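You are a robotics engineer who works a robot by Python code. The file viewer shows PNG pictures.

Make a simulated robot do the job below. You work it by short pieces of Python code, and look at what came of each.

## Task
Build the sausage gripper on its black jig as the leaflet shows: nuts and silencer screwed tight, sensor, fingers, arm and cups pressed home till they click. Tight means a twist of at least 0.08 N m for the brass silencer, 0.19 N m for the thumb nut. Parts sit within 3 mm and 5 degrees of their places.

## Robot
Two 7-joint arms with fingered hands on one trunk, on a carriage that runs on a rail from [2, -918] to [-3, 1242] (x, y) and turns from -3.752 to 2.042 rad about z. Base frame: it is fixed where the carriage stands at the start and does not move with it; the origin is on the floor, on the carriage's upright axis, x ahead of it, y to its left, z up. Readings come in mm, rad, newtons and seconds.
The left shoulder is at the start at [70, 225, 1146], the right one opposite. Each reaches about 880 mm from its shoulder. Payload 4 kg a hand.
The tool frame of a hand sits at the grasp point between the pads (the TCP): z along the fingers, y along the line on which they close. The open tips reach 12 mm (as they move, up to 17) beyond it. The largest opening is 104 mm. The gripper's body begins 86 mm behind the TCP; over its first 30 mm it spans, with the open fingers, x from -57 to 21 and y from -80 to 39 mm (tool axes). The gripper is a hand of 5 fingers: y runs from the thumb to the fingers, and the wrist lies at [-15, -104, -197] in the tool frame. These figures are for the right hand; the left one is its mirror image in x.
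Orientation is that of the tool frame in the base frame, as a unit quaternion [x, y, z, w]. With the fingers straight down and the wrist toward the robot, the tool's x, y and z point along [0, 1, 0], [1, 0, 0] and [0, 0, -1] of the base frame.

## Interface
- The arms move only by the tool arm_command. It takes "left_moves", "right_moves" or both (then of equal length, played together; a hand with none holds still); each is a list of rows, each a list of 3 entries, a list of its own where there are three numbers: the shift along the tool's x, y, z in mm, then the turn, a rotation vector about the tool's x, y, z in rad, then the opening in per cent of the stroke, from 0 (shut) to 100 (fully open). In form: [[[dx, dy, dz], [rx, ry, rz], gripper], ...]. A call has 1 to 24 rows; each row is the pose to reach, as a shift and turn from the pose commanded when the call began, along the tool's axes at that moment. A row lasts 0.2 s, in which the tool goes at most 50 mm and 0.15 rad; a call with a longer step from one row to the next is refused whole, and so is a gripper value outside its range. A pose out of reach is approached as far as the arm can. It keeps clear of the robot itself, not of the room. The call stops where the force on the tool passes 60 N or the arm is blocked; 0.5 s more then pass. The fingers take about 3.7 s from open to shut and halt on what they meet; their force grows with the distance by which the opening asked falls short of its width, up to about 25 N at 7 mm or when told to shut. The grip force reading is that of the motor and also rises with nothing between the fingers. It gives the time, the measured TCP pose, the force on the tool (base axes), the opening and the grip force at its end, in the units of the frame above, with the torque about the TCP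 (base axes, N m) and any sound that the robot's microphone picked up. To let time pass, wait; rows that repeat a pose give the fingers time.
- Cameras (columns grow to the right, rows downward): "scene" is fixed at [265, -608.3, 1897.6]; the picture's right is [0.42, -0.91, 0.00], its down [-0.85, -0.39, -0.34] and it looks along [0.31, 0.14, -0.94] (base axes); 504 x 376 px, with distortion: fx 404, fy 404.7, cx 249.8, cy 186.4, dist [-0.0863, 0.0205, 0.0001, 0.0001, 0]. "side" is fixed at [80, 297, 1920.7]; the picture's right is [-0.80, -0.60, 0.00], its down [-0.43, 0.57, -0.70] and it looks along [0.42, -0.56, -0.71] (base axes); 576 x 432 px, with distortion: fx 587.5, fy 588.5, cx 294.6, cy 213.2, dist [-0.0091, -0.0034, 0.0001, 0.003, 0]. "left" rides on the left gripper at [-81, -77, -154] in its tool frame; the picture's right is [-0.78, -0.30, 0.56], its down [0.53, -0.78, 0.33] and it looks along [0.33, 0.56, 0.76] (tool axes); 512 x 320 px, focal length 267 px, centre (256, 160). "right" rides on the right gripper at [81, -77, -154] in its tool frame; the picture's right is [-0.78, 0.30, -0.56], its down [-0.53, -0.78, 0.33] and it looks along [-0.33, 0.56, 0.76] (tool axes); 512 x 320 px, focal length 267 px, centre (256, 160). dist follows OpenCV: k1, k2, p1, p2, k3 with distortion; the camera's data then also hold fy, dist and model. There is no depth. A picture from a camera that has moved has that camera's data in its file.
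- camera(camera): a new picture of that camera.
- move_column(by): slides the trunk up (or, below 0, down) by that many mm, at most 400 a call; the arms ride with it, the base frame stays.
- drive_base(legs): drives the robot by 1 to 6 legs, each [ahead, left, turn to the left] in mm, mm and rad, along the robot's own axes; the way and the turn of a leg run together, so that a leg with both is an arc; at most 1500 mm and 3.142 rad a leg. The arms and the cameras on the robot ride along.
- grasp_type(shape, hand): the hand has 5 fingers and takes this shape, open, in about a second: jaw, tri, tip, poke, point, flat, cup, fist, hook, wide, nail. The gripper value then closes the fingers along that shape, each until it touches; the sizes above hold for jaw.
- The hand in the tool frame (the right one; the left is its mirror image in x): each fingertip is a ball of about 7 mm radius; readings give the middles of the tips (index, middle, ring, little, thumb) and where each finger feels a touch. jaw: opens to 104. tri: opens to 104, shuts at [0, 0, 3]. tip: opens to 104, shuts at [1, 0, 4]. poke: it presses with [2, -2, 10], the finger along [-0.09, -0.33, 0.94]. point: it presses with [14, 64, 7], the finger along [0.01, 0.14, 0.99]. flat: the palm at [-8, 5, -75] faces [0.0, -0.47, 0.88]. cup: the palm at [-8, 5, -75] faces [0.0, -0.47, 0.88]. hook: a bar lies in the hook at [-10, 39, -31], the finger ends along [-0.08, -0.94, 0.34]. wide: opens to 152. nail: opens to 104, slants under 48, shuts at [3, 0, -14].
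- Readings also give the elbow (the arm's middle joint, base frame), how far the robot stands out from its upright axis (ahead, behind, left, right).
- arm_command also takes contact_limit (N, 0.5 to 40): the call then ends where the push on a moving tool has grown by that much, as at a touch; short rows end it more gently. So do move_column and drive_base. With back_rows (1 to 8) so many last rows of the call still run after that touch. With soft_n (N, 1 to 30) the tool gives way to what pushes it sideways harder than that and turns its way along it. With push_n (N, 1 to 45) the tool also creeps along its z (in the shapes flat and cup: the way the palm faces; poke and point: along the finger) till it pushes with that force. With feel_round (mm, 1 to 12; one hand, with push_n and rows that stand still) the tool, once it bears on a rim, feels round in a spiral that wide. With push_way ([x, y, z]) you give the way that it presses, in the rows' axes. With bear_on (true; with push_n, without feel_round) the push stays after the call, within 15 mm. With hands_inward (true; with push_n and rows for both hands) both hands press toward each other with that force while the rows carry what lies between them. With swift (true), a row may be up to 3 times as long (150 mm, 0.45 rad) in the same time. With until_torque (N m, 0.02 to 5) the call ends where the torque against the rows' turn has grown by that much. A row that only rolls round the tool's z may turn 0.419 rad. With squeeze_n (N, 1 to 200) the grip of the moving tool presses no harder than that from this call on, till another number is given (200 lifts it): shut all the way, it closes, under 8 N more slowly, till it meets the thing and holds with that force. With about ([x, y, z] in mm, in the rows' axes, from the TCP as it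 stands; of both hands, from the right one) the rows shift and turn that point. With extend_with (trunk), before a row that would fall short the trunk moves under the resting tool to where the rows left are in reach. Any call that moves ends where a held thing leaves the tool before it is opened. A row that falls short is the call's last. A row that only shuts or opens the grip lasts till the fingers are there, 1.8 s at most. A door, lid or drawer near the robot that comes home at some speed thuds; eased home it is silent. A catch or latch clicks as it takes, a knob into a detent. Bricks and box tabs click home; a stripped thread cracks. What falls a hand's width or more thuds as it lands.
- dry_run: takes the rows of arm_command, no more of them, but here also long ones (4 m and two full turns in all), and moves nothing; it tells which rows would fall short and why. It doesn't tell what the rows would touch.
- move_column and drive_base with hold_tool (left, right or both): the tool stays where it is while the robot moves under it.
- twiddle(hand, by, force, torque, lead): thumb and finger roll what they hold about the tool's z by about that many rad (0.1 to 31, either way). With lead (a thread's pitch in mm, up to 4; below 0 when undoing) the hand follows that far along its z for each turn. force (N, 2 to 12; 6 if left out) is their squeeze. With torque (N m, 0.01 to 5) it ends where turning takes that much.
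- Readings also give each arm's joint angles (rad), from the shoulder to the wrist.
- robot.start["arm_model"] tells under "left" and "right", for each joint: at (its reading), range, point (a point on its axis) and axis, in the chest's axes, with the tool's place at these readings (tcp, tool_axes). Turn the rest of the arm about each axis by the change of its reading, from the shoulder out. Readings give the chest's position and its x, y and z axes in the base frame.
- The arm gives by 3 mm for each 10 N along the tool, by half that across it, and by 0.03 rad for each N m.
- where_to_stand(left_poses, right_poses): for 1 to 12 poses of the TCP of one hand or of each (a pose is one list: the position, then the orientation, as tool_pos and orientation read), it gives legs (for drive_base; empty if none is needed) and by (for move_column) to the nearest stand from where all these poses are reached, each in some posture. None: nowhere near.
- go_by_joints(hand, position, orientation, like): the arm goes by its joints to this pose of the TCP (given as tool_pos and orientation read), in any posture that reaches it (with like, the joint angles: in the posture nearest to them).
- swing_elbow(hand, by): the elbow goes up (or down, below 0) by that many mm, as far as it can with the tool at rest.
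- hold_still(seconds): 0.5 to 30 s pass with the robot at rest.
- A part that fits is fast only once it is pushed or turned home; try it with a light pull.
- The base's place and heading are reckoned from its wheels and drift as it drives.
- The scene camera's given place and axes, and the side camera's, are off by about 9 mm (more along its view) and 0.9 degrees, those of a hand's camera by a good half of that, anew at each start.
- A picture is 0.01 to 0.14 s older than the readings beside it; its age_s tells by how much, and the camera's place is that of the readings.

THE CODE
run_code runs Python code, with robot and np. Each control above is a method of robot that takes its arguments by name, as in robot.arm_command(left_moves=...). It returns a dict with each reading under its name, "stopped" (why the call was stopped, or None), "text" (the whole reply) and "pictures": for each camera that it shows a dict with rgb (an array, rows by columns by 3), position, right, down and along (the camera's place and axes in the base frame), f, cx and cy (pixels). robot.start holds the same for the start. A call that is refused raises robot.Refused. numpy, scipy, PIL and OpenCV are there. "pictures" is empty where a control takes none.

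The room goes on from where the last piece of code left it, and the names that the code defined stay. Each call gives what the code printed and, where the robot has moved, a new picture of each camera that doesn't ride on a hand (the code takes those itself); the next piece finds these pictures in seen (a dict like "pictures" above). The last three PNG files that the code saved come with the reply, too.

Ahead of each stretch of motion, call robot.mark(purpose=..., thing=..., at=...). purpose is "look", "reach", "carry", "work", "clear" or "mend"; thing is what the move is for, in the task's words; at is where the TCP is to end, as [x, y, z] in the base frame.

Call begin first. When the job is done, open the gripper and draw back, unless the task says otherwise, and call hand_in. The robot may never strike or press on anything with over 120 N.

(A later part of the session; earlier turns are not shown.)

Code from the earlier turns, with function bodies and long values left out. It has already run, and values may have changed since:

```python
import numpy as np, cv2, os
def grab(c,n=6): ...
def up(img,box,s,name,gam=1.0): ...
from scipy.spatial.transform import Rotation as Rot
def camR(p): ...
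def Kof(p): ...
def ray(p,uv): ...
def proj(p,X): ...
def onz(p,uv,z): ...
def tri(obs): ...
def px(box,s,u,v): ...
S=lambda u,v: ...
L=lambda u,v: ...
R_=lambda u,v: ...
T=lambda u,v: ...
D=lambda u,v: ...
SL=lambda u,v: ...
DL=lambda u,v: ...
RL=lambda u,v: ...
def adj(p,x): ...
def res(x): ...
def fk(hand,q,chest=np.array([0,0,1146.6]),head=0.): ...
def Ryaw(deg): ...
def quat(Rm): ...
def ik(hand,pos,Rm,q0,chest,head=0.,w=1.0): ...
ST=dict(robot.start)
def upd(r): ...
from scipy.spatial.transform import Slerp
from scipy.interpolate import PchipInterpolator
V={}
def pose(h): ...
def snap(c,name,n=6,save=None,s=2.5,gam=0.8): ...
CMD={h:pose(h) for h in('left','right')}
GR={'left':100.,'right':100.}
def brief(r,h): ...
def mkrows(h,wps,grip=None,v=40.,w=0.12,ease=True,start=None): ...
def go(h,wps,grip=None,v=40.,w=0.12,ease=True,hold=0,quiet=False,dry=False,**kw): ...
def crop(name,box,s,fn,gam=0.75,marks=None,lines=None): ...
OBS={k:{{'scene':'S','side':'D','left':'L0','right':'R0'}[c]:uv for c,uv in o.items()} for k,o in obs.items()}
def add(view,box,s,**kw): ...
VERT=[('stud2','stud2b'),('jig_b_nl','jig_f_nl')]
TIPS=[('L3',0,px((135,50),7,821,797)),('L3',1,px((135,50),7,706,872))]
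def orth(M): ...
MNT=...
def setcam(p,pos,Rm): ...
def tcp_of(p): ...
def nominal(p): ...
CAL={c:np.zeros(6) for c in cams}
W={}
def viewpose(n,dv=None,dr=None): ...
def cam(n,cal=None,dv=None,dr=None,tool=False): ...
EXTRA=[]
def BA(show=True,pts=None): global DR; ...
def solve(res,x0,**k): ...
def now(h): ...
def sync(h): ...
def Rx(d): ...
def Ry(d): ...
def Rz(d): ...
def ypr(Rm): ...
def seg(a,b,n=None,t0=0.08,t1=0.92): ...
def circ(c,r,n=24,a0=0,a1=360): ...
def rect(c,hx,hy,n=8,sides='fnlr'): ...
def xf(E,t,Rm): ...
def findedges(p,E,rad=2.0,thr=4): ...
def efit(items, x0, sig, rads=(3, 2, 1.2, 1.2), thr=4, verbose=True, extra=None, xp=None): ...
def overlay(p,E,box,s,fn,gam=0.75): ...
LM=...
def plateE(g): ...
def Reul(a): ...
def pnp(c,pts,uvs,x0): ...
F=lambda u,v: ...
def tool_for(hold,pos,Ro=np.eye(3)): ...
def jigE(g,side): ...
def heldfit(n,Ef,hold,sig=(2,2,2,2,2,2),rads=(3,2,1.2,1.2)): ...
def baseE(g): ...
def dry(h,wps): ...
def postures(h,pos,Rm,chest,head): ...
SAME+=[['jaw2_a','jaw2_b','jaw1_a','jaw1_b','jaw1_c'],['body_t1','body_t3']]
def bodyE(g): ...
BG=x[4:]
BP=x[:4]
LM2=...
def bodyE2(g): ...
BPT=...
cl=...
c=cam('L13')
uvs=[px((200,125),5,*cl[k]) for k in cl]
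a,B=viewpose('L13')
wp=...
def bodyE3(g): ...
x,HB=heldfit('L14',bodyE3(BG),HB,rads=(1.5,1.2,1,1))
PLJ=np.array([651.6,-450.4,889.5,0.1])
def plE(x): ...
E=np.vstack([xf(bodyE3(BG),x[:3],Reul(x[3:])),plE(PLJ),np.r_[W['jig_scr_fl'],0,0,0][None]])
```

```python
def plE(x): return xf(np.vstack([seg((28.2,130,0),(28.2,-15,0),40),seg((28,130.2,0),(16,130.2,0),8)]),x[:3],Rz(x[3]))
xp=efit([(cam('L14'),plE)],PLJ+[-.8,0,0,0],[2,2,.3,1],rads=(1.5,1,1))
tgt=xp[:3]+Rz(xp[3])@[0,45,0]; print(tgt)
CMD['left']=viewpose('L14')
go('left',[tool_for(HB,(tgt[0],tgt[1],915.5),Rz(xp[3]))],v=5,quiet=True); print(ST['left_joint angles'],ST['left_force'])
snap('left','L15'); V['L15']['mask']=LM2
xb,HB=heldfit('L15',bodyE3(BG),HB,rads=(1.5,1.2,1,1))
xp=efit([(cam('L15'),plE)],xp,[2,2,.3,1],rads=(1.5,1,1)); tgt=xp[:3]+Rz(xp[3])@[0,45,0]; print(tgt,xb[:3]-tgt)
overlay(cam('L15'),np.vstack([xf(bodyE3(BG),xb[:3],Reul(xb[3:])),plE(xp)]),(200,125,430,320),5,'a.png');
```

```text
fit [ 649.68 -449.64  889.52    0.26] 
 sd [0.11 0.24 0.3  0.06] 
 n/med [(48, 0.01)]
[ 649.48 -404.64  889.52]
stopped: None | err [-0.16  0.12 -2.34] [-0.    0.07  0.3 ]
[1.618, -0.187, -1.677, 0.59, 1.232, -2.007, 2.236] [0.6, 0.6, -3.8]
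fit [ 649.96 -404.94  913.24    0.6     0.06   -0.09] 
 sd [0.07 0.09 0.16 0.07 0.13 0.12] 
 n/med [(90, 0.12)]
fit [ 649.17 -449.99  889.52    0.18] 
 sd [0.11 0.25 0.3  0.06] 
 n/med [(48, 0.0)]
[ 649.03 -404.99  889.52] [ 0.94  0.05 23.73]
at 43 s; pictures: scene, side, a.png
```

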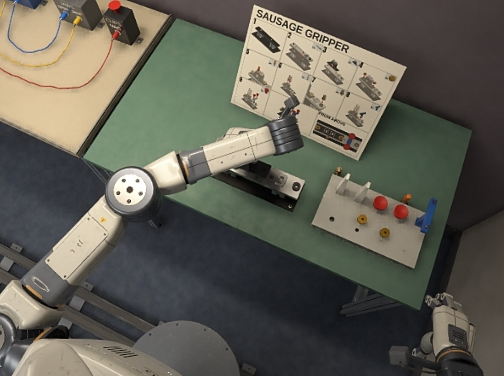

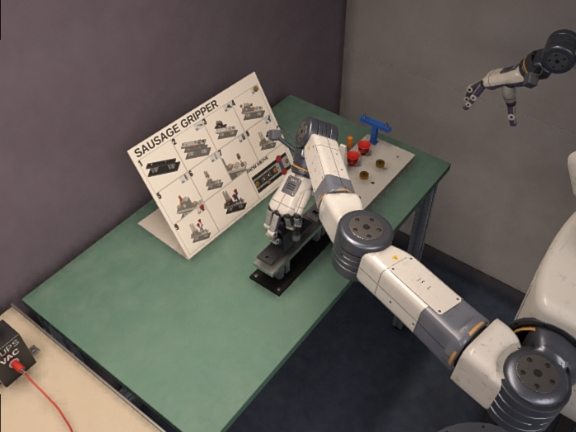

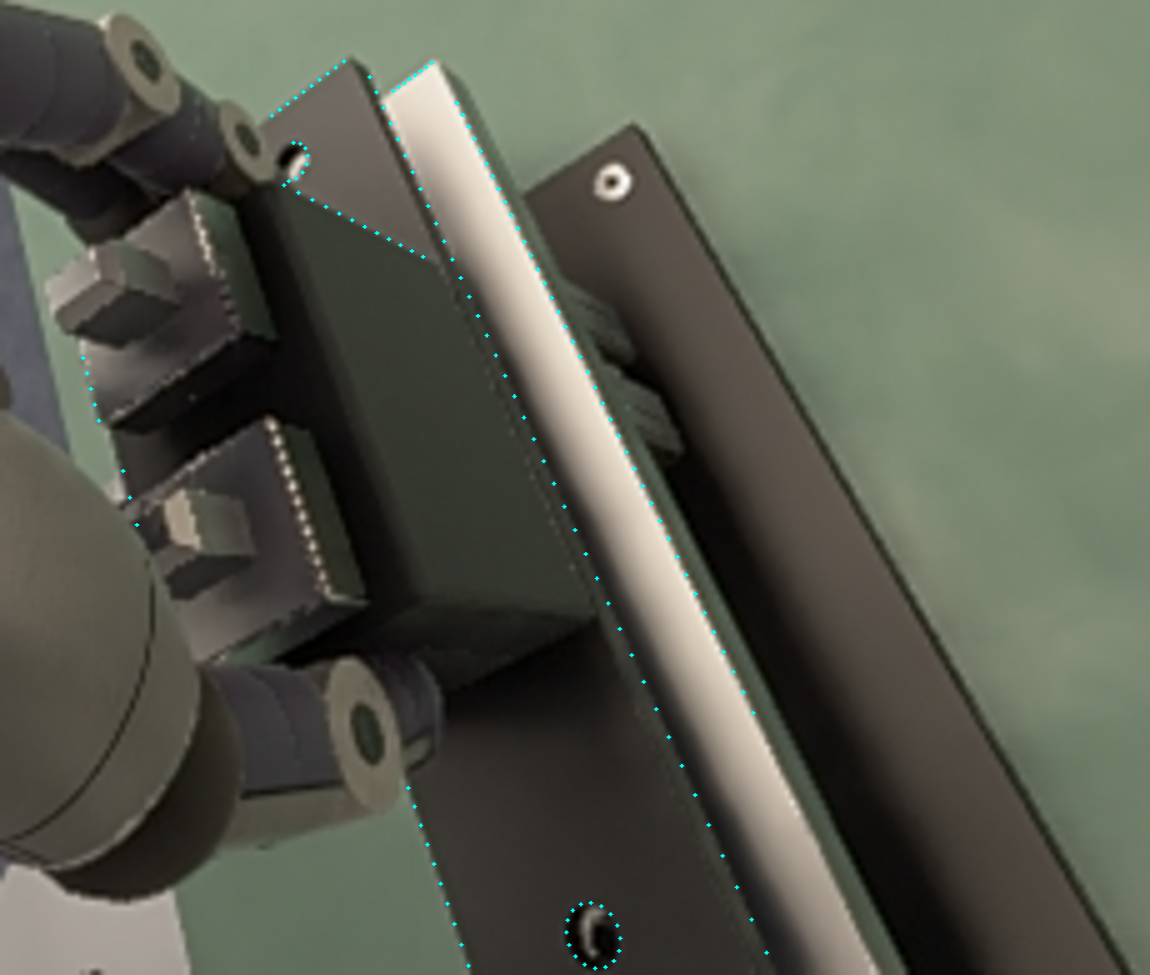

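```python
CMD['left']=viewpose('L15')
go('left',[tool_for(HB,(649.6,-405.0,911),Rz(0.25)),tool_for(HB,(649.6,-405.0,890),Rz(0.2))],v=1.6,ease=False,contact_limit=5)
snap('left','L16'); V['L16']['mask']=LM2
xb,H2=heldfit('L16',bodyE3(BG),HB,rads=(1.5,1.2,1,1))
crop('L16',(200,125,430,320),5,'a.png');
```

```text
time: 46.1
left_tool_pos: [649.6, -407.4, 934.9]
left_orientation: [-0.001, 1.0, -0.004, -0.023]
left_force: [-0.2, 1.0, -1.9]
left_moment: [0.02, -0.01, 0.0]
left_opening: 53.2
left_grip_force: 25.1
left_shape: tri
left_fingertips: [[-9.1, 38.3, 4.5], [8.7, 38.3, 4.1], [25.1, -4.2, -65.5], [36.7, -6.3, -70.9], [-0.4, -35.2, 3.8]]
left_touch: [[-9.7, 34.6, 3.6], [7.6, 33.8, 3.8], -, -, [-0.4, -30.3, 2.6]]
left_joint angles: [1.588, -0.18, -1.677, 0.604, 1.216, -1.986, 2.244]
left_elbow: [399.8, -299.6, 1144.3]
left joints allow a turn about the tool's z of: [3.665, -0.175]
chest position: [2.1, -447.1, 1143.5]
stopped in row 14 (left hand): the force on the tool changed by as much as was asked; the commanded pose now lies on the row's line, as far along as the tool got
stopped: stopped in row 14 (left hand): the force on the tool changed by as much as was asked; the commanded pose now lies on the row's line, as far along as the tool got | err [ 0.03 -0.12  6.08] [-0.18  0.12  0.05]
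fit [ 650.01 -405.75  895.8     0.19    0.19   -0.03] 
 sd [0.07 0.09 0.17 0.07 0.14 0.13] 
 n/med [(92, 0.1)]
at 46 s; pictures: scene, side, a.png
```

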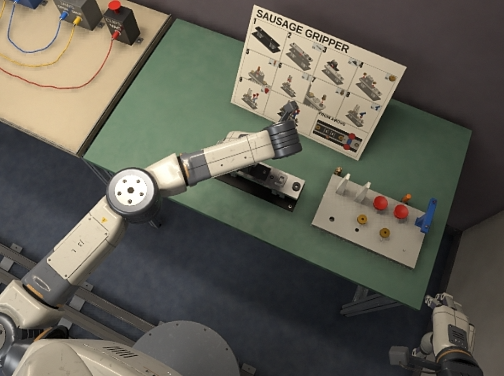

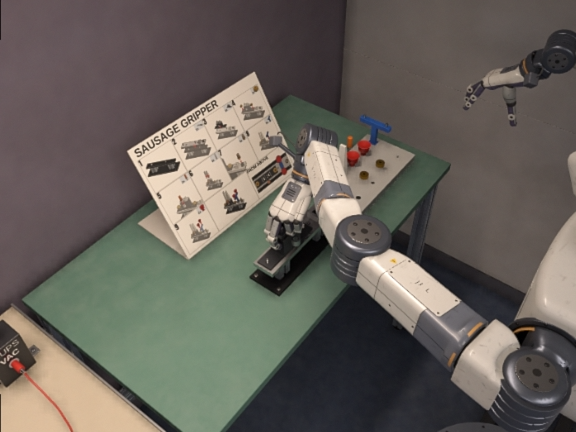

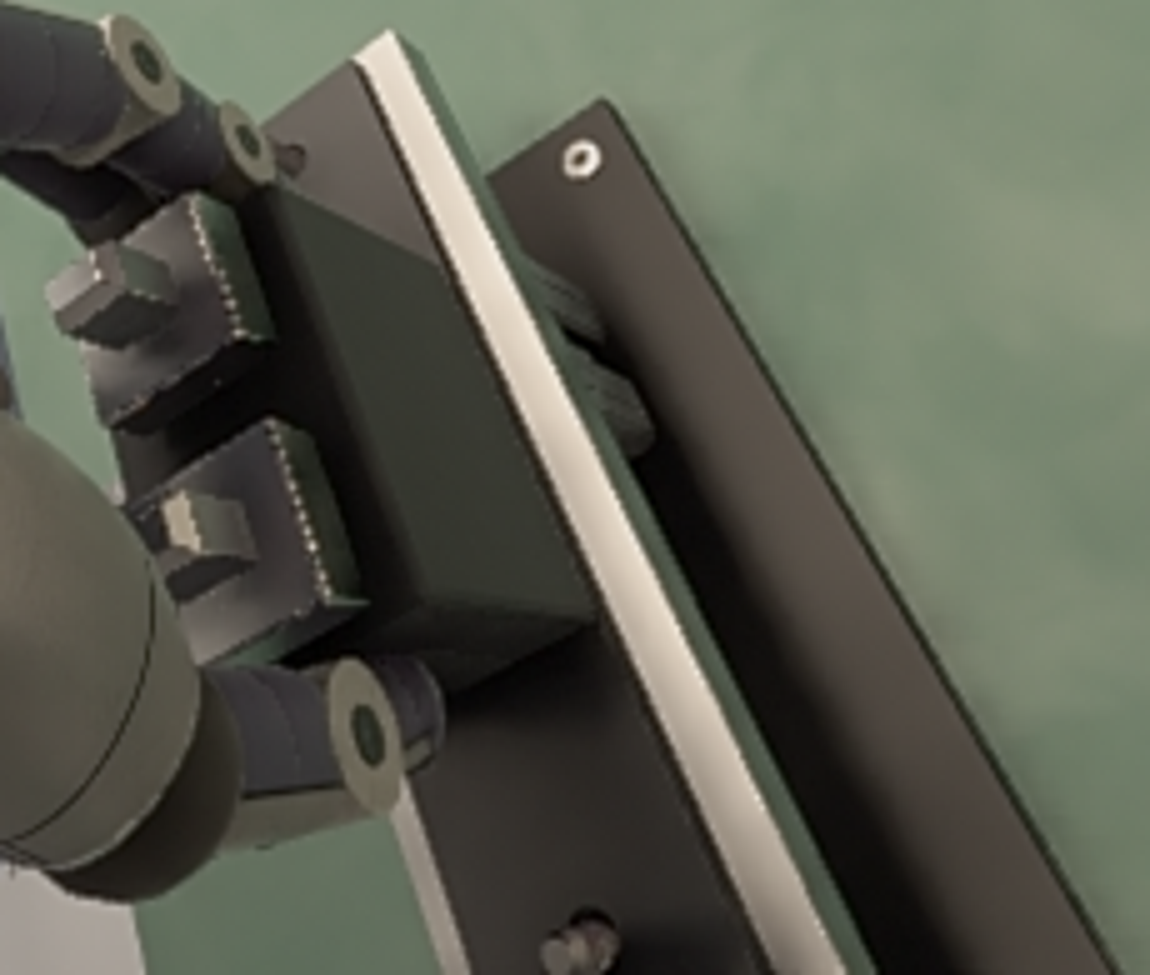

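```python
robot.mark(purpose='clear',thing='gripper body',at=[600,-165,965])
p,Rm=sync('left')
go('left',[(p+[0,0,-0.5],Rm)],grip=80,hold=1,quiet=True); print(ST['left_opening'],ST['left_force'])
snap('left','L17',save='a.png'); V['L17']['mask']=LM
xb,_=heldfit('L17',bodyE3(BG),HB,rads=(2.5,1.5,1,1))
KP={'stud1':(651,-337.5,907),'stud2':(651,-473.5,907),'ring':(621,-405.5,934),'peg':(651,-387.5,968),'ftop':(651,-400,1060),'sock':(651,-522.5,905),'port':(651,-566,902),'cupn':(615,-522,990),'cupf':(687,-522,990)}
def camat(h,a,B):
    t,M=MNT[h]; x=CAL[h]; return setcam(V['L1' if h=='left' else 'R1'],np.array(a,float)+B@(t+M@x[:3]),B@M@Rot.from_rotvec(x[3:]).as_matrix())
Rp=Ryaw(-38)@Rx(-45); Pp=np.array([600,-165,965.])
c=camat('left',Pp,Rp); print(c['position'],Rp[:,2])
for k,v in KP.items(): print(k,proj(c,v)[0]*2.5)
sync('left')
go('left',[(p+[0,0,60],Rm),((640,-300,1010),Ryaw(45)),(Pp+[0,-30,20],Ryaw(-15)@Rx(-25)),(Pp,Rp)],w=0.125,dry=True)
print(ik('left',Pp,Rp,np.array([1.3,1,-1.3,1.9,1,-1,0.5]),np.array([1,-447,1145.])))
```

```text
stopped: None | err [-1.85  0.83  0.25] [ 0.13  0.01 -0.1 ]
80.7 [0.4, -0.9, -0.5]
fit [ 649.89 -405.14  896.39    0.32    0.32   -0.17] 
 sd [0.08 0.09 0.22 0.08 0.18 0.16] 
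 n/med [(69, 0.01)]
[ 418.95 -131.14 1023.61] [ 0.56 -0.44 -0.71]
stud1 [959.66 364.26]
stud2 [1113.82  205.58]
ring [1072.1   211.44]
peg [952.08 193.36]
ftop [857.93   6.47]
sock [1162.26  160.74]
port [1202.93  125.94]
cupn [1155.23  -24.39]
cupf [1020.72   61.92]
22 every row is in reach
left fingertips at the last pose, as now bent (base frame): [[624.0, -195.0, 996.0], [634.0, -181.0, 997.0], [581.0, -118.0, 1000.0], [583.0, -105.0, 1003.0], [574.0, -145.0, 927.0]]
(array([ 0.23,  0.87, -0.06,  1.82,  1.68, -0.63, -0.7 ]), np.float64(0.025945635946265887))
at 48 s; pictures: scene, side, a.png
```

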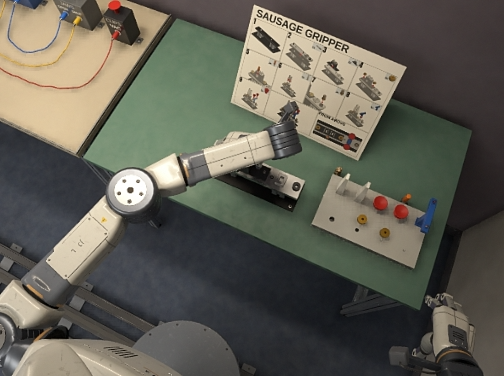

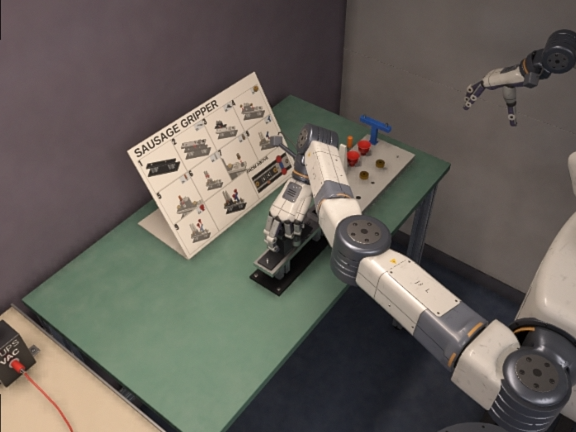

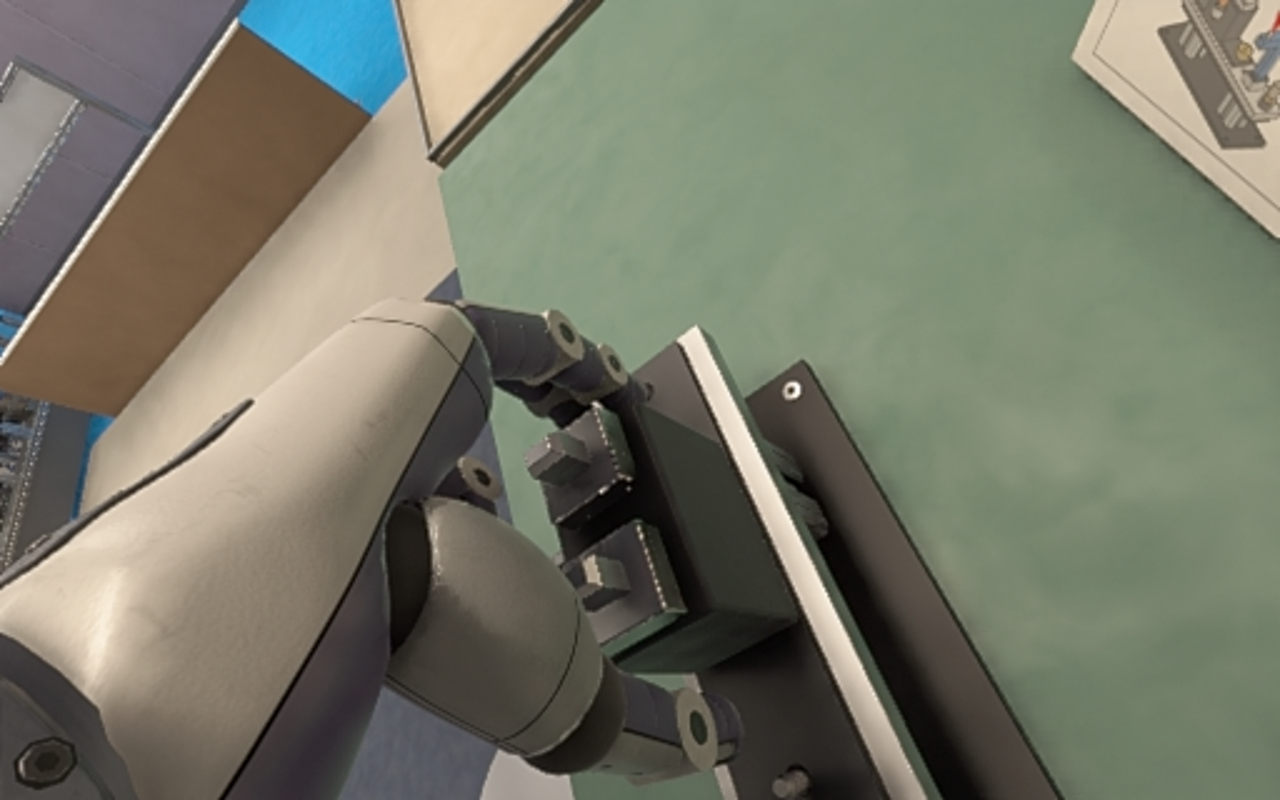

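```python
def mkrows_n(h,wps,n,grip=None,v=40.,w=0.12):
    p0,Rs=CMD[h]
    Ps=[p0]+[np.array(a,float) for a,b in wps]; Rl=[Rs]+[b for a,b in wps]
    d=[max(np.linalg.norm(Ps[i+1]-Ps[i])/v,Rot.from_matrix(Rl[i].T@Rl[i+1]).magnitude()/w,1e-3) for i in range(len(wps))]
    t=np.r_[0,np.cumsum(d)]; pi=PchipInterpolator(t,np.array(Ps)); sl=Slerp(t,Rot.from_matrix(Rl))
    u=np.arange(1,n+1)/n; u=0.5*u+0.5*(3*u**2-2*u**3); tt=np.clip(u*t[-1],0,t[-1]); pp=pi(tt); rr=sl(tt); g=GR[h] if grip is None else grip
    return [[(Rs.T@(pp[i]-p0)).tolist(),Rot.from_matrix(Rs.T@rr[i].as_matrix()).as_rotvec().tolist(),float(g)] for i in range(n)]
r=upd(robot.grasp_type(shape='tip',hand='right')); print(r['right_fingertips'])
Rp=Ryaw(-43)@Rx(-54); Pp=np.array([612,-135,985.])
c=camat('left',Pp,Rp); print(c['position'])
p,Rm=sync('left'); sync('right')
lr,_,_=mkrows('left',[(p+[0,0,58],Rm),((640,-300,1015),Ryaw(45)@Rx(-8)),(Pp+[0,-40,18],Ryaw(-12)@Rx(-34)),(Pp,Rp)],w=0.125)
rr=mkrows_n('right',[((540,-810,1030),Ryaw(-8)),((625,-775,965),Ryaw(-15))],len(lr),grip=45)
print(len(lr),robot.dry_run(left_moves=lr,right_moves=rr)['text'])
robot.mark(purpose='reach',thing='thumb nut',at=[655.5,-760,859])
r=upd(robot.arm_command(left_moves=lr,right_moves=rr)); GR['right']=45; print(r['text'])
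snap('left','L18',save='a.png'); snap('right','R2',save='b.png'); snap('scene','S18'); snap('side','D18');
```

```text
[[0.7, 57.5, 2.5], [-9.1, -3.3, -43.4], [-24.7, -8.3, -51.4], [-36.5, -9.4, -54.9], [-0.4, -58.4, 1.7]]
[ 429.35  -80.61 1017.31]
23 every row is in reach
left fingertips at the last pose, as now bent (base frame): [[629.0, -164.0, 1022.0], [640.0, -151.0, 1023.0], [594.0, -84.0, 1011.0], [597.0, -71.0, 1015.0], [593.0, -117.0, 943.0]]
right fingertips at the last pose, as now bent (base frame): [[681.0, -790.0, 964.0], [618.0, -783.0, 1013.0], [611.0, -797.0, 1020.0], [607.0, -808.0, 1027.0], [567.0, -760.0, 964.0]]
time: 54.7
left_tool_pos: [611.4, -134.0, 983.4]
left_orientation: [0.816, 0.355, 0.184, 0.417]
left_force: [-0.4, -0.8, -0.6]
left_moment: [-0.03, -0.01, -0.02]
left_opening: 80.7
left_grip_force: 0.1
left_shape: tri
left_fingertips: [[-8.6, 49.2, 4.8], [7.7, 48.9, 3.5], [25.7, -7.4, -55.2], [37.0, -7.8, -61.5], [0.1, -50.4, 3.2]]
left_joint angles: [0.386, 1.124, -0.401, 1.642, -0.45, 0.518, 1.625]
left_elbow: [144.8, 81.6, 1009.2]
right_tool_pos: [623.8, -775.4, 965.0]
right_orientation: [0.792, 0.611, 0.0, -0.002]
right_force: [0.0, 0.1, -0.5]
right_moment: [-0.03, 0.01, 0.03]
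right_opening: 44.7
right_grip_force: 0.1
right_shape: tip
right_fingertips: [[-0.4, 31.1, 4.1], [-8.6, -4.0, -47.1], [-25.2, -6.6, -55.3], [-37.5, -8.2, -61.3], [0.4, -30.9, 2.9]]
right_joint angles: [-0.812, 2.37, 0.522, 1.733, 1.372, -0.742, 1.258]
right_elbow: [267.2, -901.9, 1303.0]
left joints allow a turn about the tool's z of: [6.283, -3.316]
right joints allow a turn about the tool's z of: [1.222, -1.745]
trunk travel left (down, up): [-638.0, 302.0]
robot x, y, heading: [-3.0, -446.4, 0.005]
stands out: [676.0, 228.0, 1909.0, 692.0]
chest position: [1.8, -447.3, 1143.8]
chest axes: [[1.0, 0.0044, 0.0001], [-0.0044, 1.0, 0.0001], [-0.0001, -0.0001, 1.0]]
at 55 s; pictures: scene, side, a.png, b.png
```

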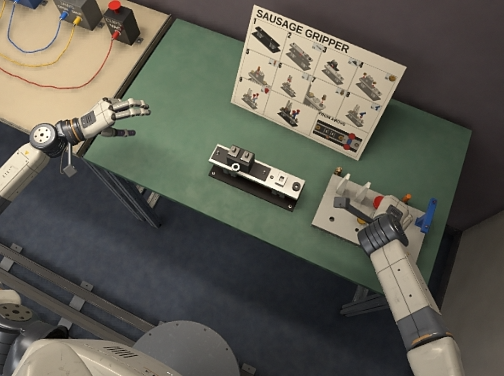

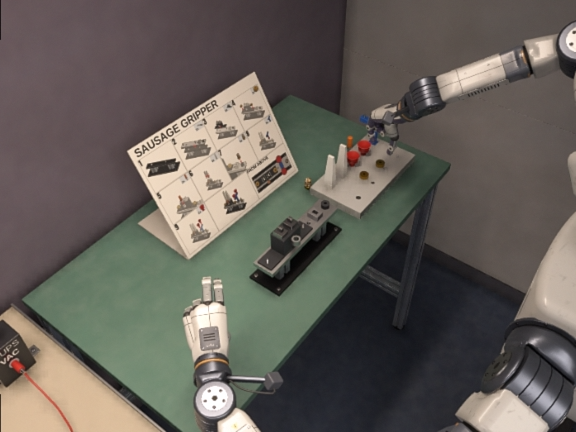

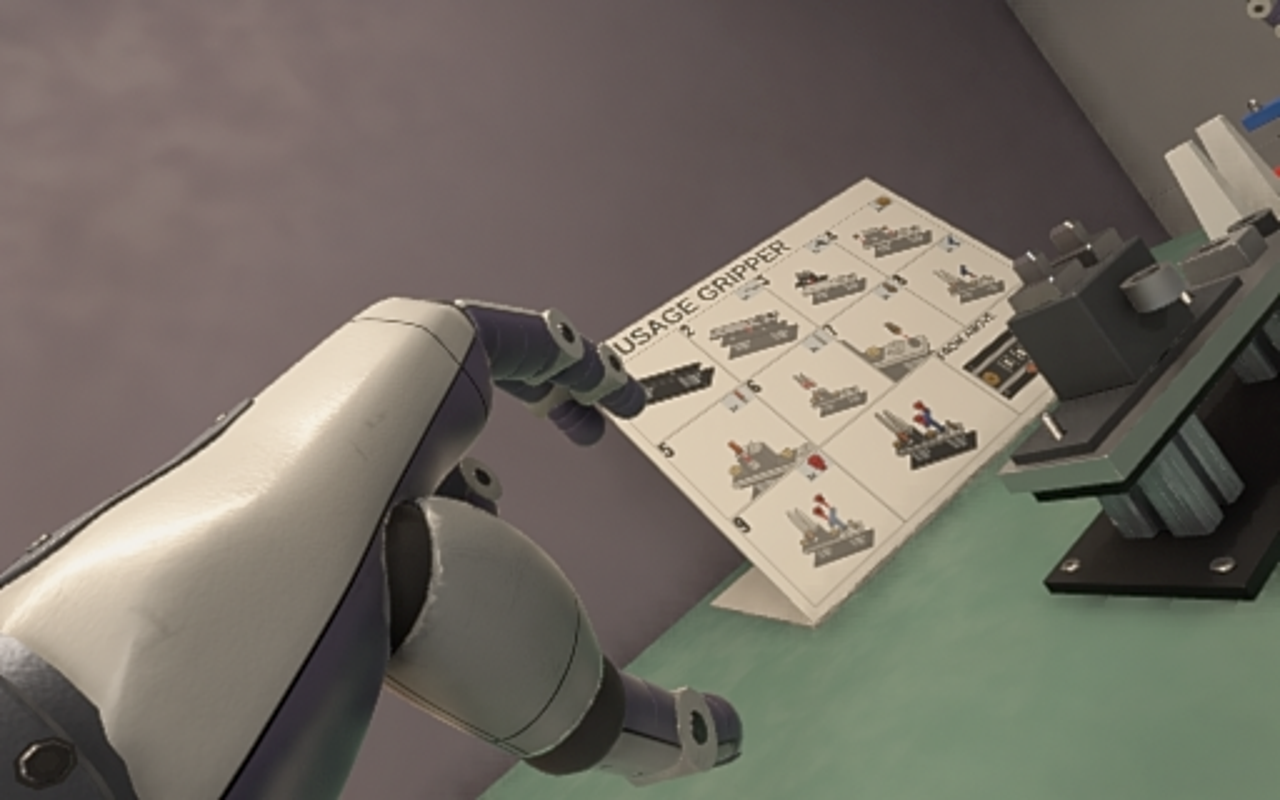

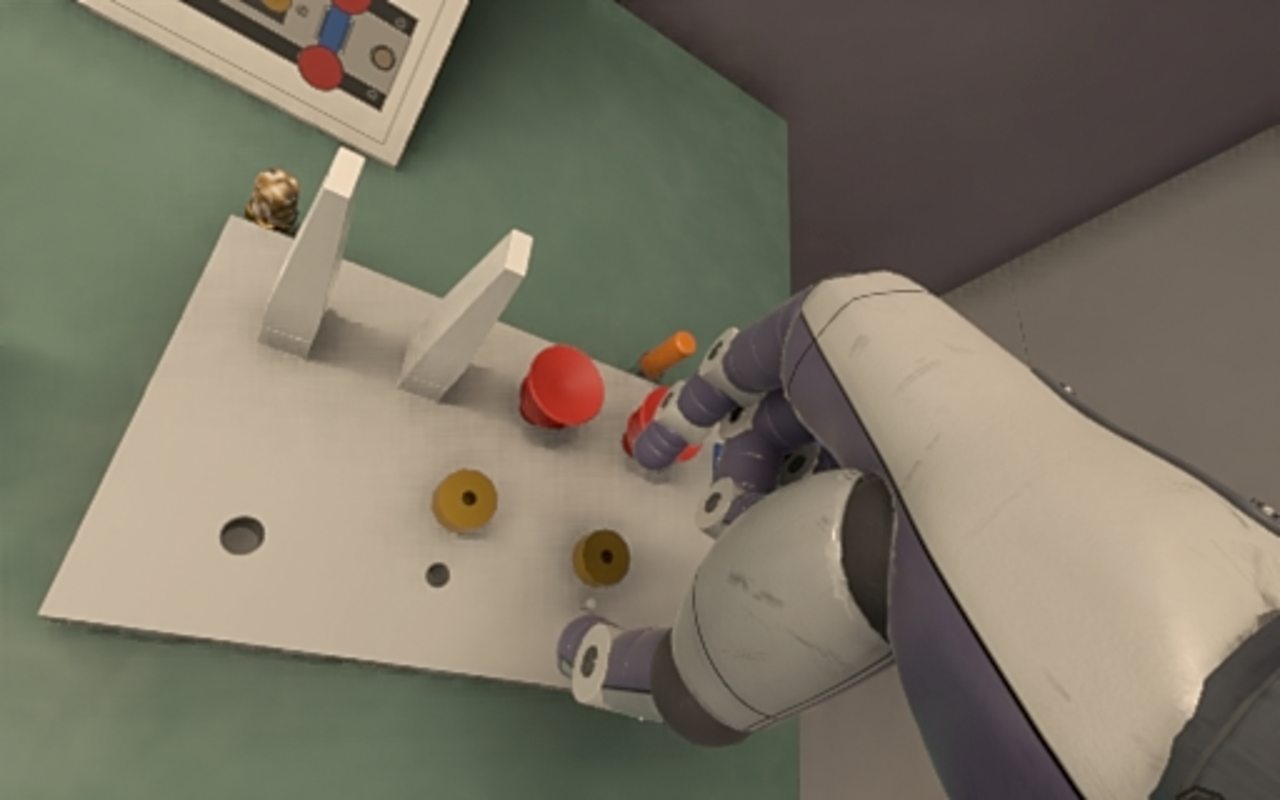

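```python
crop('R2',(0,50,290,260),5,'a.png',0.9)
crop('L18',(385,35,512,250),6,'b.png',0.7)
crop('R2',(165,175,265,250),10,'c.png',0.9);
```

```text
at 55 s; pictures: a.png, b.png, c.png
```

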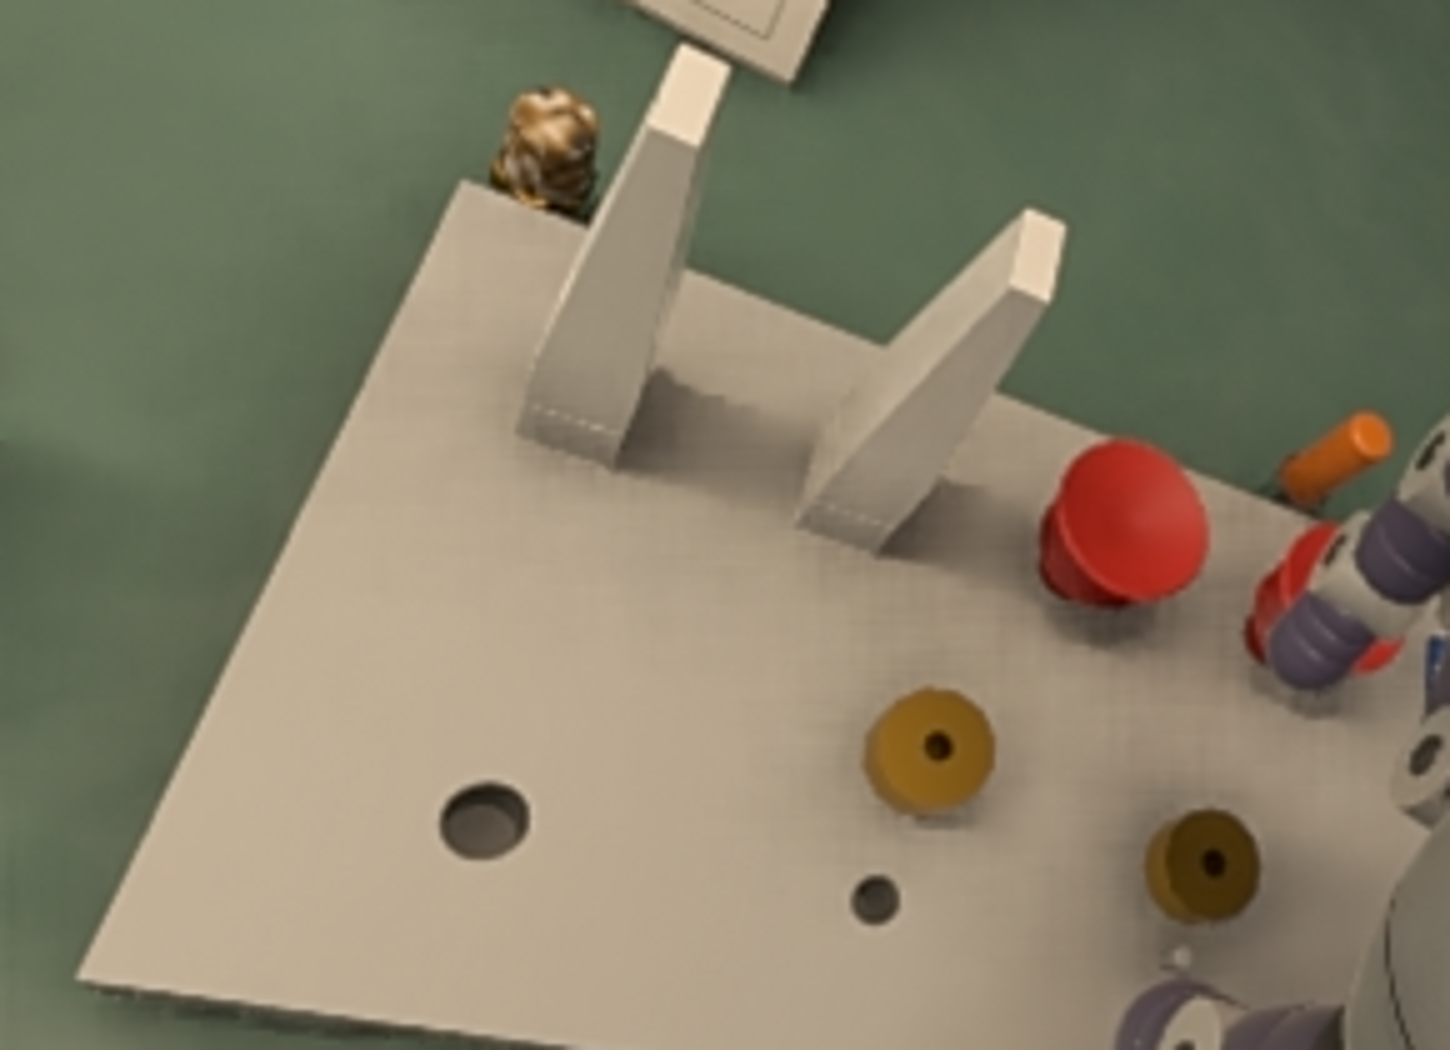

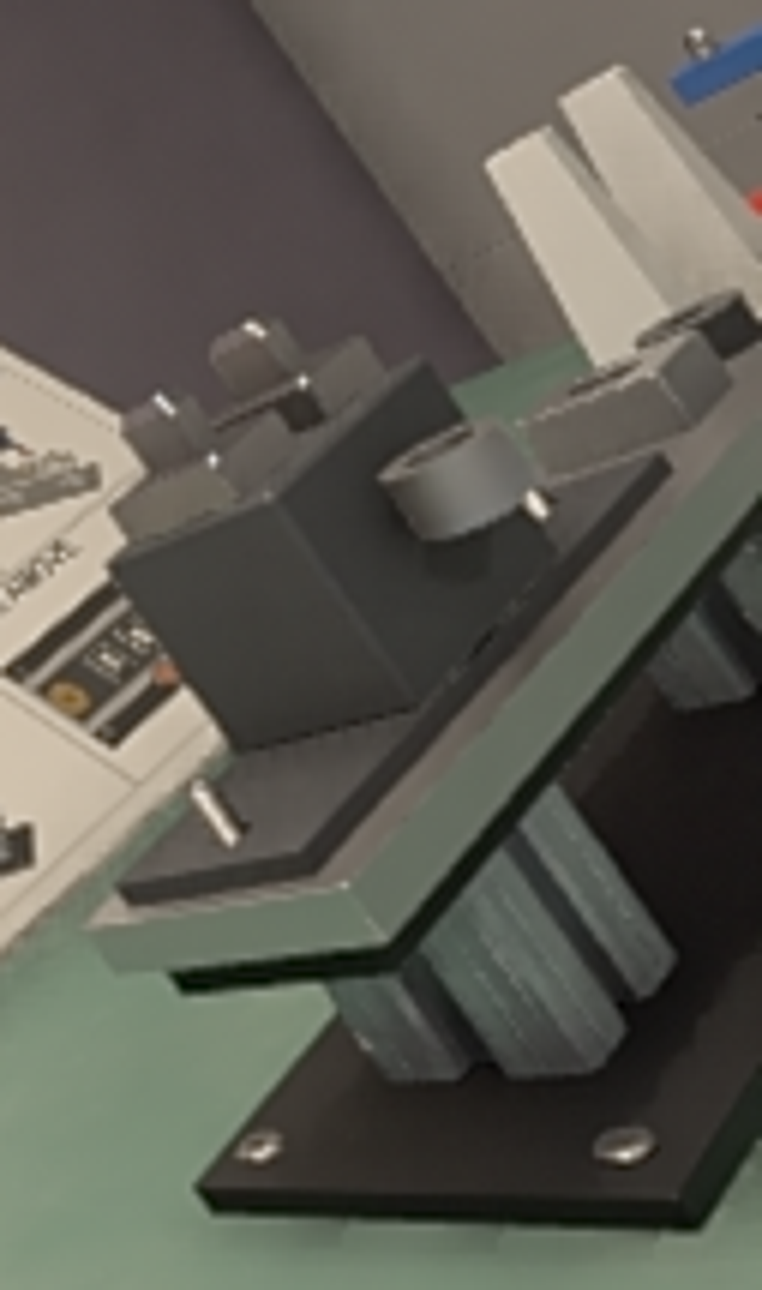

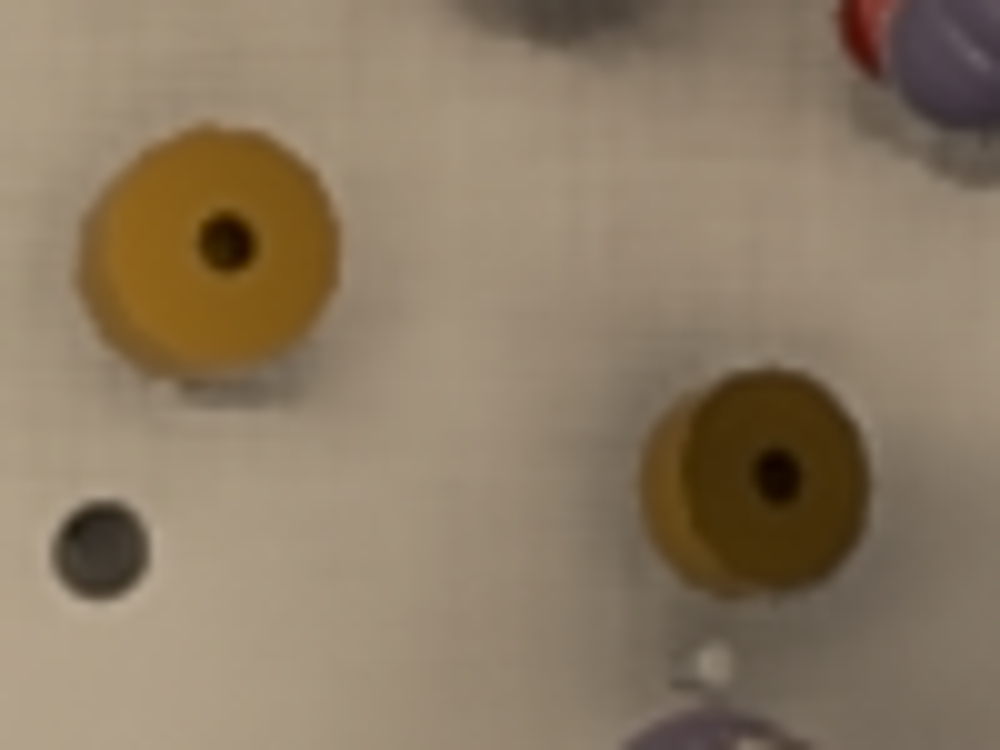

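```python
add('R2',(0,50),5,tray_nl=(77,976),tray_fl=(463,180),tray_hole=(485,821),tray_hole2=(876,900),nut1=(939,746),nut2=(1214,863),cup1=(1134,519),sensor=(1372,436),leaf_br=(793,82),f1=(688,96),f2=(1038,256),
    f1_tfl=(682,43),f1_tfr=(731,65),f1_tnr=(698,148),f1_tnl=(646,125),f2_tfl=(1027,208),f2_tfr=(1065,225),f2_tnr=(1049,303),f2_tnl=(1009,286),
    f1_bnl=(516,433),f1_bnr=(614,467),f2_bnl=(796,524),f2_bnr=(878,552),f1_snl=(527,405),f1_snr=(623,436),f2_snl=(812,502),f2_snr=(894,528),pin1=(1182,956))
add('R1',(0,0),5,f1_bnl=(566,77),f1_bnr=(618,112),f2_bnl=(722,190),f2_bnr=(772,225))
add('L18',(385,35),6,jig_scr_fl=(259,1143),jig_scr_nl=(624,1140),jig_b_fl=(193,1187),jig_b_nl=(682,1193),jig_f_nl=(703,1229),f1_tfl=(484,163),f1_tnl=(541,128),f2_tfl=(558,101),f2_tnl=(613,67),
    J_nl=(348,885),J_fl=(86,922),J_stud1=(199,787),J_ring=(433,451))
add('L18',(0,0),2.5,leaf_bl=(815,625),leaf_tr=(867,177))
add('S11',(200,135),9,J_nl=(78,230),J_fl=(161,79),J_fr=(947,410),J_nr=(873,578),J_port=(868,463))
add('L10',(0,0),2.5,J_fr=(971,216),J_nr=(1130,387),J_port=(968,308))
add('L14',(200,125),6,J_fl=(549,105),jig_scr_fl=(747,243),jig_b_fl=(771,175))
add('L14',(420,0),9,leaf_bl=(74,409))
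SAME+=[['f1','f1_tfl','f1_tfr','f1_tnr','f1_tnl','f2_tfl','f2_tfr','f2_tnr','f2_tnl'],['f1_bnl','f1_bnr','f2_bnl','f2_bnr','tray_nl'],['f1_snl','f1_snr','f2_snl','f2_snr'],['J_nl','J_fl','J_fr','J_nr']]
VERT+=[('f1_bnl','f1_snl'),('f1_bnr','f1_snr'),('f2_bnl','f2_snl'),('f2_bnr','f2_snr')]
TIPS.append(('R2',0,px((0,50),5,1310,650)))
EXTRA+=[lambda W:(W['pin1'][2]-852)/5,lambda W:(W['J_stud1'][0]-651)/2,lambda W:(W['J_ring'][0]-621)/2]
BA(pts=[k for k in OBS if k.startswith(('f1','f2','nut','J_','tray','cup','sens','sil','pin'))])
```

```text
cost 108.02330323544007 339 drift [-0.55 -0.29 -0.03]
  res L0 jig_t_nl [-0.04 -0.66]
  res L2 body_t3 [0.41 0.71]
  res R0 jig_b_nl [ 0.18 -0.82]
  res R1 tray_nl [-0.15 -0.61]
  res R1 f1_bnr [-0.14  0.7 ]
  res R1 f2_bnr [-0.73  0.67]
  res R2 f1_bnr [-0.22 -0.83]
  res R2 f2_bnr [-0.18 -0.63]
  tip L3 0 [-0.77 -1.57]
  tip L3 1 [ 0.14 -1.71]
  tip R2 0 [0.19 0.35]
scene [ 4.34  4.18  7.25  0.59 -0.13 -0.27]
side [-3.73 -1.47 -0.3  -0.32 -0.22  0.08]
left [ 0.19 -5.01 -2.62 -0.05 -0.1  -0.18]
right [ 3.37 -2.64  0.57  0.12 -0.13 -0.05]
L14 [-0.02 -0.37 -0.33 -0.03  0.02 -0.04]
L18 [-0.58 -0.15 -0.1  -0.02  0.04 -0.01]
L2 [ 0.09  0.42 -0.01  0.05  0.04  0.  ]
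L3 [ 0.49  0.03 -0.02 -0.05 -0.04  0.1 ]
L8 [-0.25 -0.37  0.01 -0.05 -0.01 -0.06]
R0 [-0.18 -0.23 -0.1  -0.05 -0.01  0.  ]
R1 [ 0.05  0.18  0.12  0.03  0.04 -0.01]
R2 [ 0.25  0.01  0.03  0.03 -0.03  0.02]
tray_nl [ 591.84 -641.62  844.57] [0.62 0.56 0.8 ]
tray_fl [ 750.54 -641.14  844.55] [0.7  0.54 0.8 ]
tray_nr [ 592.87 -931.31  844.55] [0.93 0.88 0.8 ]
tray_hole [ 626.4  -686.29  844.56] [0.63 0.57 0.8 ]
tray_hole2 [ 626.73 -758.17  844.55] [0.69 0.64 0.8 ]
nut1 [ 656.57 -759.71  859.25] [0.72 0.63 0.96]
nut2 [ 646.93 -827.19  859.26] [0.77 0.73 0.96]
cup1 [ 711.77 -785.86  879.37] [0.83 0.68 1.02]
cup2 [ 711.67 -843.98  879.38] [0.97 0.77 1.03]
sensor [ 762.41 -850.12  876.14] [1.04 0.85 1.21]
sil [ 766.21 -652.59  856.87] [1.19 1.   1.84]
f1 [ 711.09 -675.79  949.87] [0.72 0.56 0.9 ]
f2 [ 711.44 -730.7   949.86] [0.76 0.66 0.91]
f1_tfl [ 719.56 -672.51  949.85] [0.74 0.57 0.9 ]
f1_tfr [ 719.74 -679.45  949.87] [0.77 0.58 0.9 ]
f1_tnr [ 703.33 -679.35  949.87] [0.74 0.58 0.9 ]
f1_tnl [ 703.11 -672.35  949.9 ] [0.71 0.57 0.9 ]
f2_tfl [ 719.66 -727.15  949.85] [0.78 0.67 0.9 ]
f2_tfr [ 719.74 -734.02  949.87] [0.8  0.68 0.9 ]
f2_tnr [ 703.62 -734.14  949.87] [0.77 0.68 0.9 ]
f2_tnl [ 703.46 -727.2   949.89] [0.75 0.66 0.9 ]
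f1_bnl [ 700.5  -667.64  844.62] [0.68 0.55 0.81]
f1_bnr [ 700.78 -685.35  844.62] [0.74 0.57 0.81]
f2_bnl [ 700.86 -722.72  844.64] [0.72 0.6  0.81]
f2_bnr [ 701.16 -740.81  844.64] [0.76 0.64 0.81]
f1_snl [ 700.51 -667.67  857.57] [0.69 0.56 0.97]
f1_snr [ 700.79 -685.32  857.57] [0.74 0.57 0.97]
f2_snl [ 700.85 -722.71  857.56] [0.72 0.6  0.97]
f2_snr [ 701.16 -740.77  857.56] [0.76 0.64 0.97]
pin1 [ 627.01 -826.14  852.  ] [1.25 2.85 5.  ]
J_nl [ 622.29 -320.8   891.25] [0.61 0.72 0.62]
J_fl [ 677.97 -321.66  891.29] [0.46 0.52 0.62]
J_stud1 [ 651.   -338.34  907.43] [2.   2.43 1.19]
J_ring [ 621.   -404.17  935.44] [2.   3.48 1.09]
J_fr [ 677.85 -580.41  891.27] [0.66 0.55 0.63]
J_nr [ 622.88 -580.92  891.27] [0.6  0.57 0.63]
J_port [ 647.53 -565.79  908.77] [2.58 0.6  5.03]
at 55 s; pictures: none, as the robot has not moved
```

```python
print(tri([(cam('L3'),px((270,0),5,800,208)),(cam('L2'),px((345,0),6,783,408)),(cam('L18'),px((385,35),6,391,975))]))
c=cam('L18')
def atxy(c,uv,xy):
    o,v=ray(c,uv); t=np.dot(np.array(xy)-o[:2],v[:2])/np.dot(v[:2],v[:2]); return o+t*v
print('plate top',atxy(c,px((385,35),6,348,885),(622.7,-320.8)),'bottom',atxy(c,px((385,35),6,388,944),(622.7,-320.8)))
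print('jig top thickness',atxy(cam('L3'),px((270,0),5,796,149),(629.6,-327.4)),atxy(cam('L3'),px((270,0),5,800,208),(629.6,-327.4)))
V['R2']['mask']=[]
def nutE(c,ctr,r,h,rh=2.6):
    d=c['position']-ctr; a=np.degrees(np.arctan2(d[1],d[0]))
    return np.vstack([circ(ctr,r,20,a+90,a+270),circ(ctr-[0,0,h],r,16,a-70,a+70),circ(ctr,rh,12)])
for k in('nut1','nut2'):
    x=efit([(cam(n),(lambda x,n=n:nutE(cam(n),x[:3],x[3],x[4],x[5]))) for n in('R1','R2')],np.r_[W[k],12.5,8,2.6],[1,1,1,1,2,1],rads=(2,1.2,1))
```

```text
(array([ 629.76, -327.1 ,  869.08]), [0.4, 0.4, 0.7])
plate top [ 622.49 -320.97  890.96] bottom [ 622.57 -320.9   878.83]
jig top thickness [ 629.58 -327.45  878.32] [ 629.65 -327.29  868.65]
fit [ 656.51 -759.78  858.83   12.39   10.02    2.86] 
 sd [0.09 0.06 0.19 0.07 0.31 0.07] 
 n/med [(47, 0.13), (47, 0.11)]
fit [ 646.72 -827.35  859.41   12.3    10.03    2.79] 
 sd [0.09 0.08 0.19 0.08 0.31 0.08] 
 n/med [(48, 0.14), (48, 0.1)]
at 55 s; pictures: none, as the robot has not moved
```

```python
ct=cam('R2',tool=True)
def onx(c,uv,x):
    o,v=ray(c,uv); return o+v*(x-o[0])/v[0]
for nm,uv,x in [('iDIP',(672,402),9),('iPIP',(718,352),13),('mPIP',(737,415),-3),('mDIP',(712,503),-2),('rPIP',(797,462),-20),('thIP',(590,661),10)]:
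    print(nm,onx(ct,F(*uv),x),onx(ct,F(*uv),x+3))
sync('right')
Rn=Ryaw(-50)
go('right',[((644,-822,915),Ryaw(-46)),((646.8,-827.3,890),Rn),((646.8,-827.3,858.7),Rn)],grip=39,v=25,dry=True)
print(ik('right',np.array((646.8,-827.3,858.7)),Rn,np.array(ST['right_joint angles']),np.array([1,-447,1144.])))
```

```text
iDIP [  9.    36.21 -14.37] [ 12.    31.54 -20.4 ]
iPIP [ 13.    40.13 -38.22] [ 16.    35.01 -43.54]
mPIP [ -3.    32.97 -30.52] [  0.    29.1  -35.09]
mDIP [ -2.     4.09 -31.8 ] [  1.     1.23 -36.37]
rPIP [-20.    25.28 -38.45] [-17.   22.3 -42. ]
thIP [ 10.   -39.84 -20.55] [ 13.  -41.3 -26.4]
7 every row is in reach
right fingertips at the last pose, as now bent (base frame): [[667.0, -852.0, 856.0], [637.0, -830.0, 907.0], [623.0, -838.0, 915.0], [613.0, -845.0, 921.0], [627.0, -804.0, 857.0]]
(array([-1.12,  2.54,  0.5 ,  1.49,  1.3 , -0.91,  1.89]), np.float64(0.006484243196098009))
at 55 s; pictures: scene, side
```

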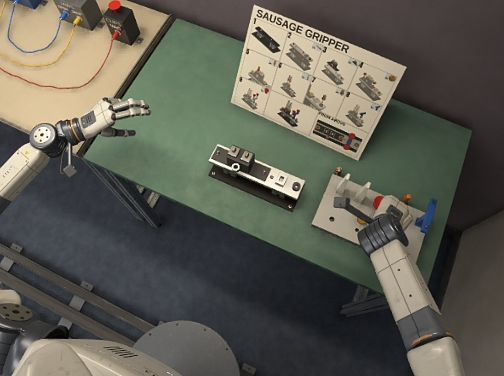

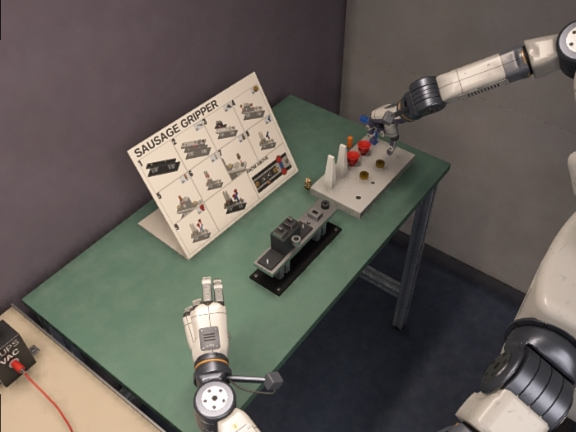

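```python
robot.mark(purpose='reach',thing='thumb nut',at=[646.8,-827.3,858.7])
Rn=Ryaw(-42)
sync('right')
go('right',[((644,-822,918),Ryaw(-38)),((646.8,-827.3,882),Rn)],grip=39,v=25)
snap('right','R3',save='a.png'); V['R3']['mask']=[]
c=cam('R3')
x=efit([(c,lambda x:nutE(c,x[:3],12.33,10,2.8))],[646.8,-827.3,859.2],[2,2,.5],rads=(2,1.2,1))
overlay(c,nutE(c,x[:3],12.33,10,2.8),(200,160,310,290),7,'b.png'); print(viewpose('R3')[0])
```

```text
time: 56.2
right_tool_pos: [647.2, -828.3, 882.9]
right_orientation: [0.914, 0.406, 0.003, 0.0]
right_force: [-0.1, -0.4, -0.2]
right_moment: [0.02, 0.05, 0.03]
right_opening: 41.3
right_grip_force: 0.1
right_shape: tip
right_fingertips: [[0.7, 26.8, 4.8], [-8.6, -4.0, -47.1], [-25.2, -6.6, -55.3], [-36.0, -8.8, -62.0], [0.9, -27.9, 2.8]]
right_joint angles: [-1.042, 2.48, 0.485, 1.545, 1.274, -0.846, 1.758]
right_elbow: [315.6, -873.2, 1264.7]
right joints allow a turn about the tool's z of: [0.349, -0.698]
chest position: [1.6, -447.9, 1143.2]
stopped: None | err [ 0.4 -1.   0.9] [ 0.14 -0.31 -0.1 ]
fit [ 647.54 -826.45  860.74] 
 sd [0.05 0.21 0.36] 
 n/med [(48, 0.23)]
[ 647.7  -828.58  883.41]
at 56 s; pictures: scene, side, a.png, b.png
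```

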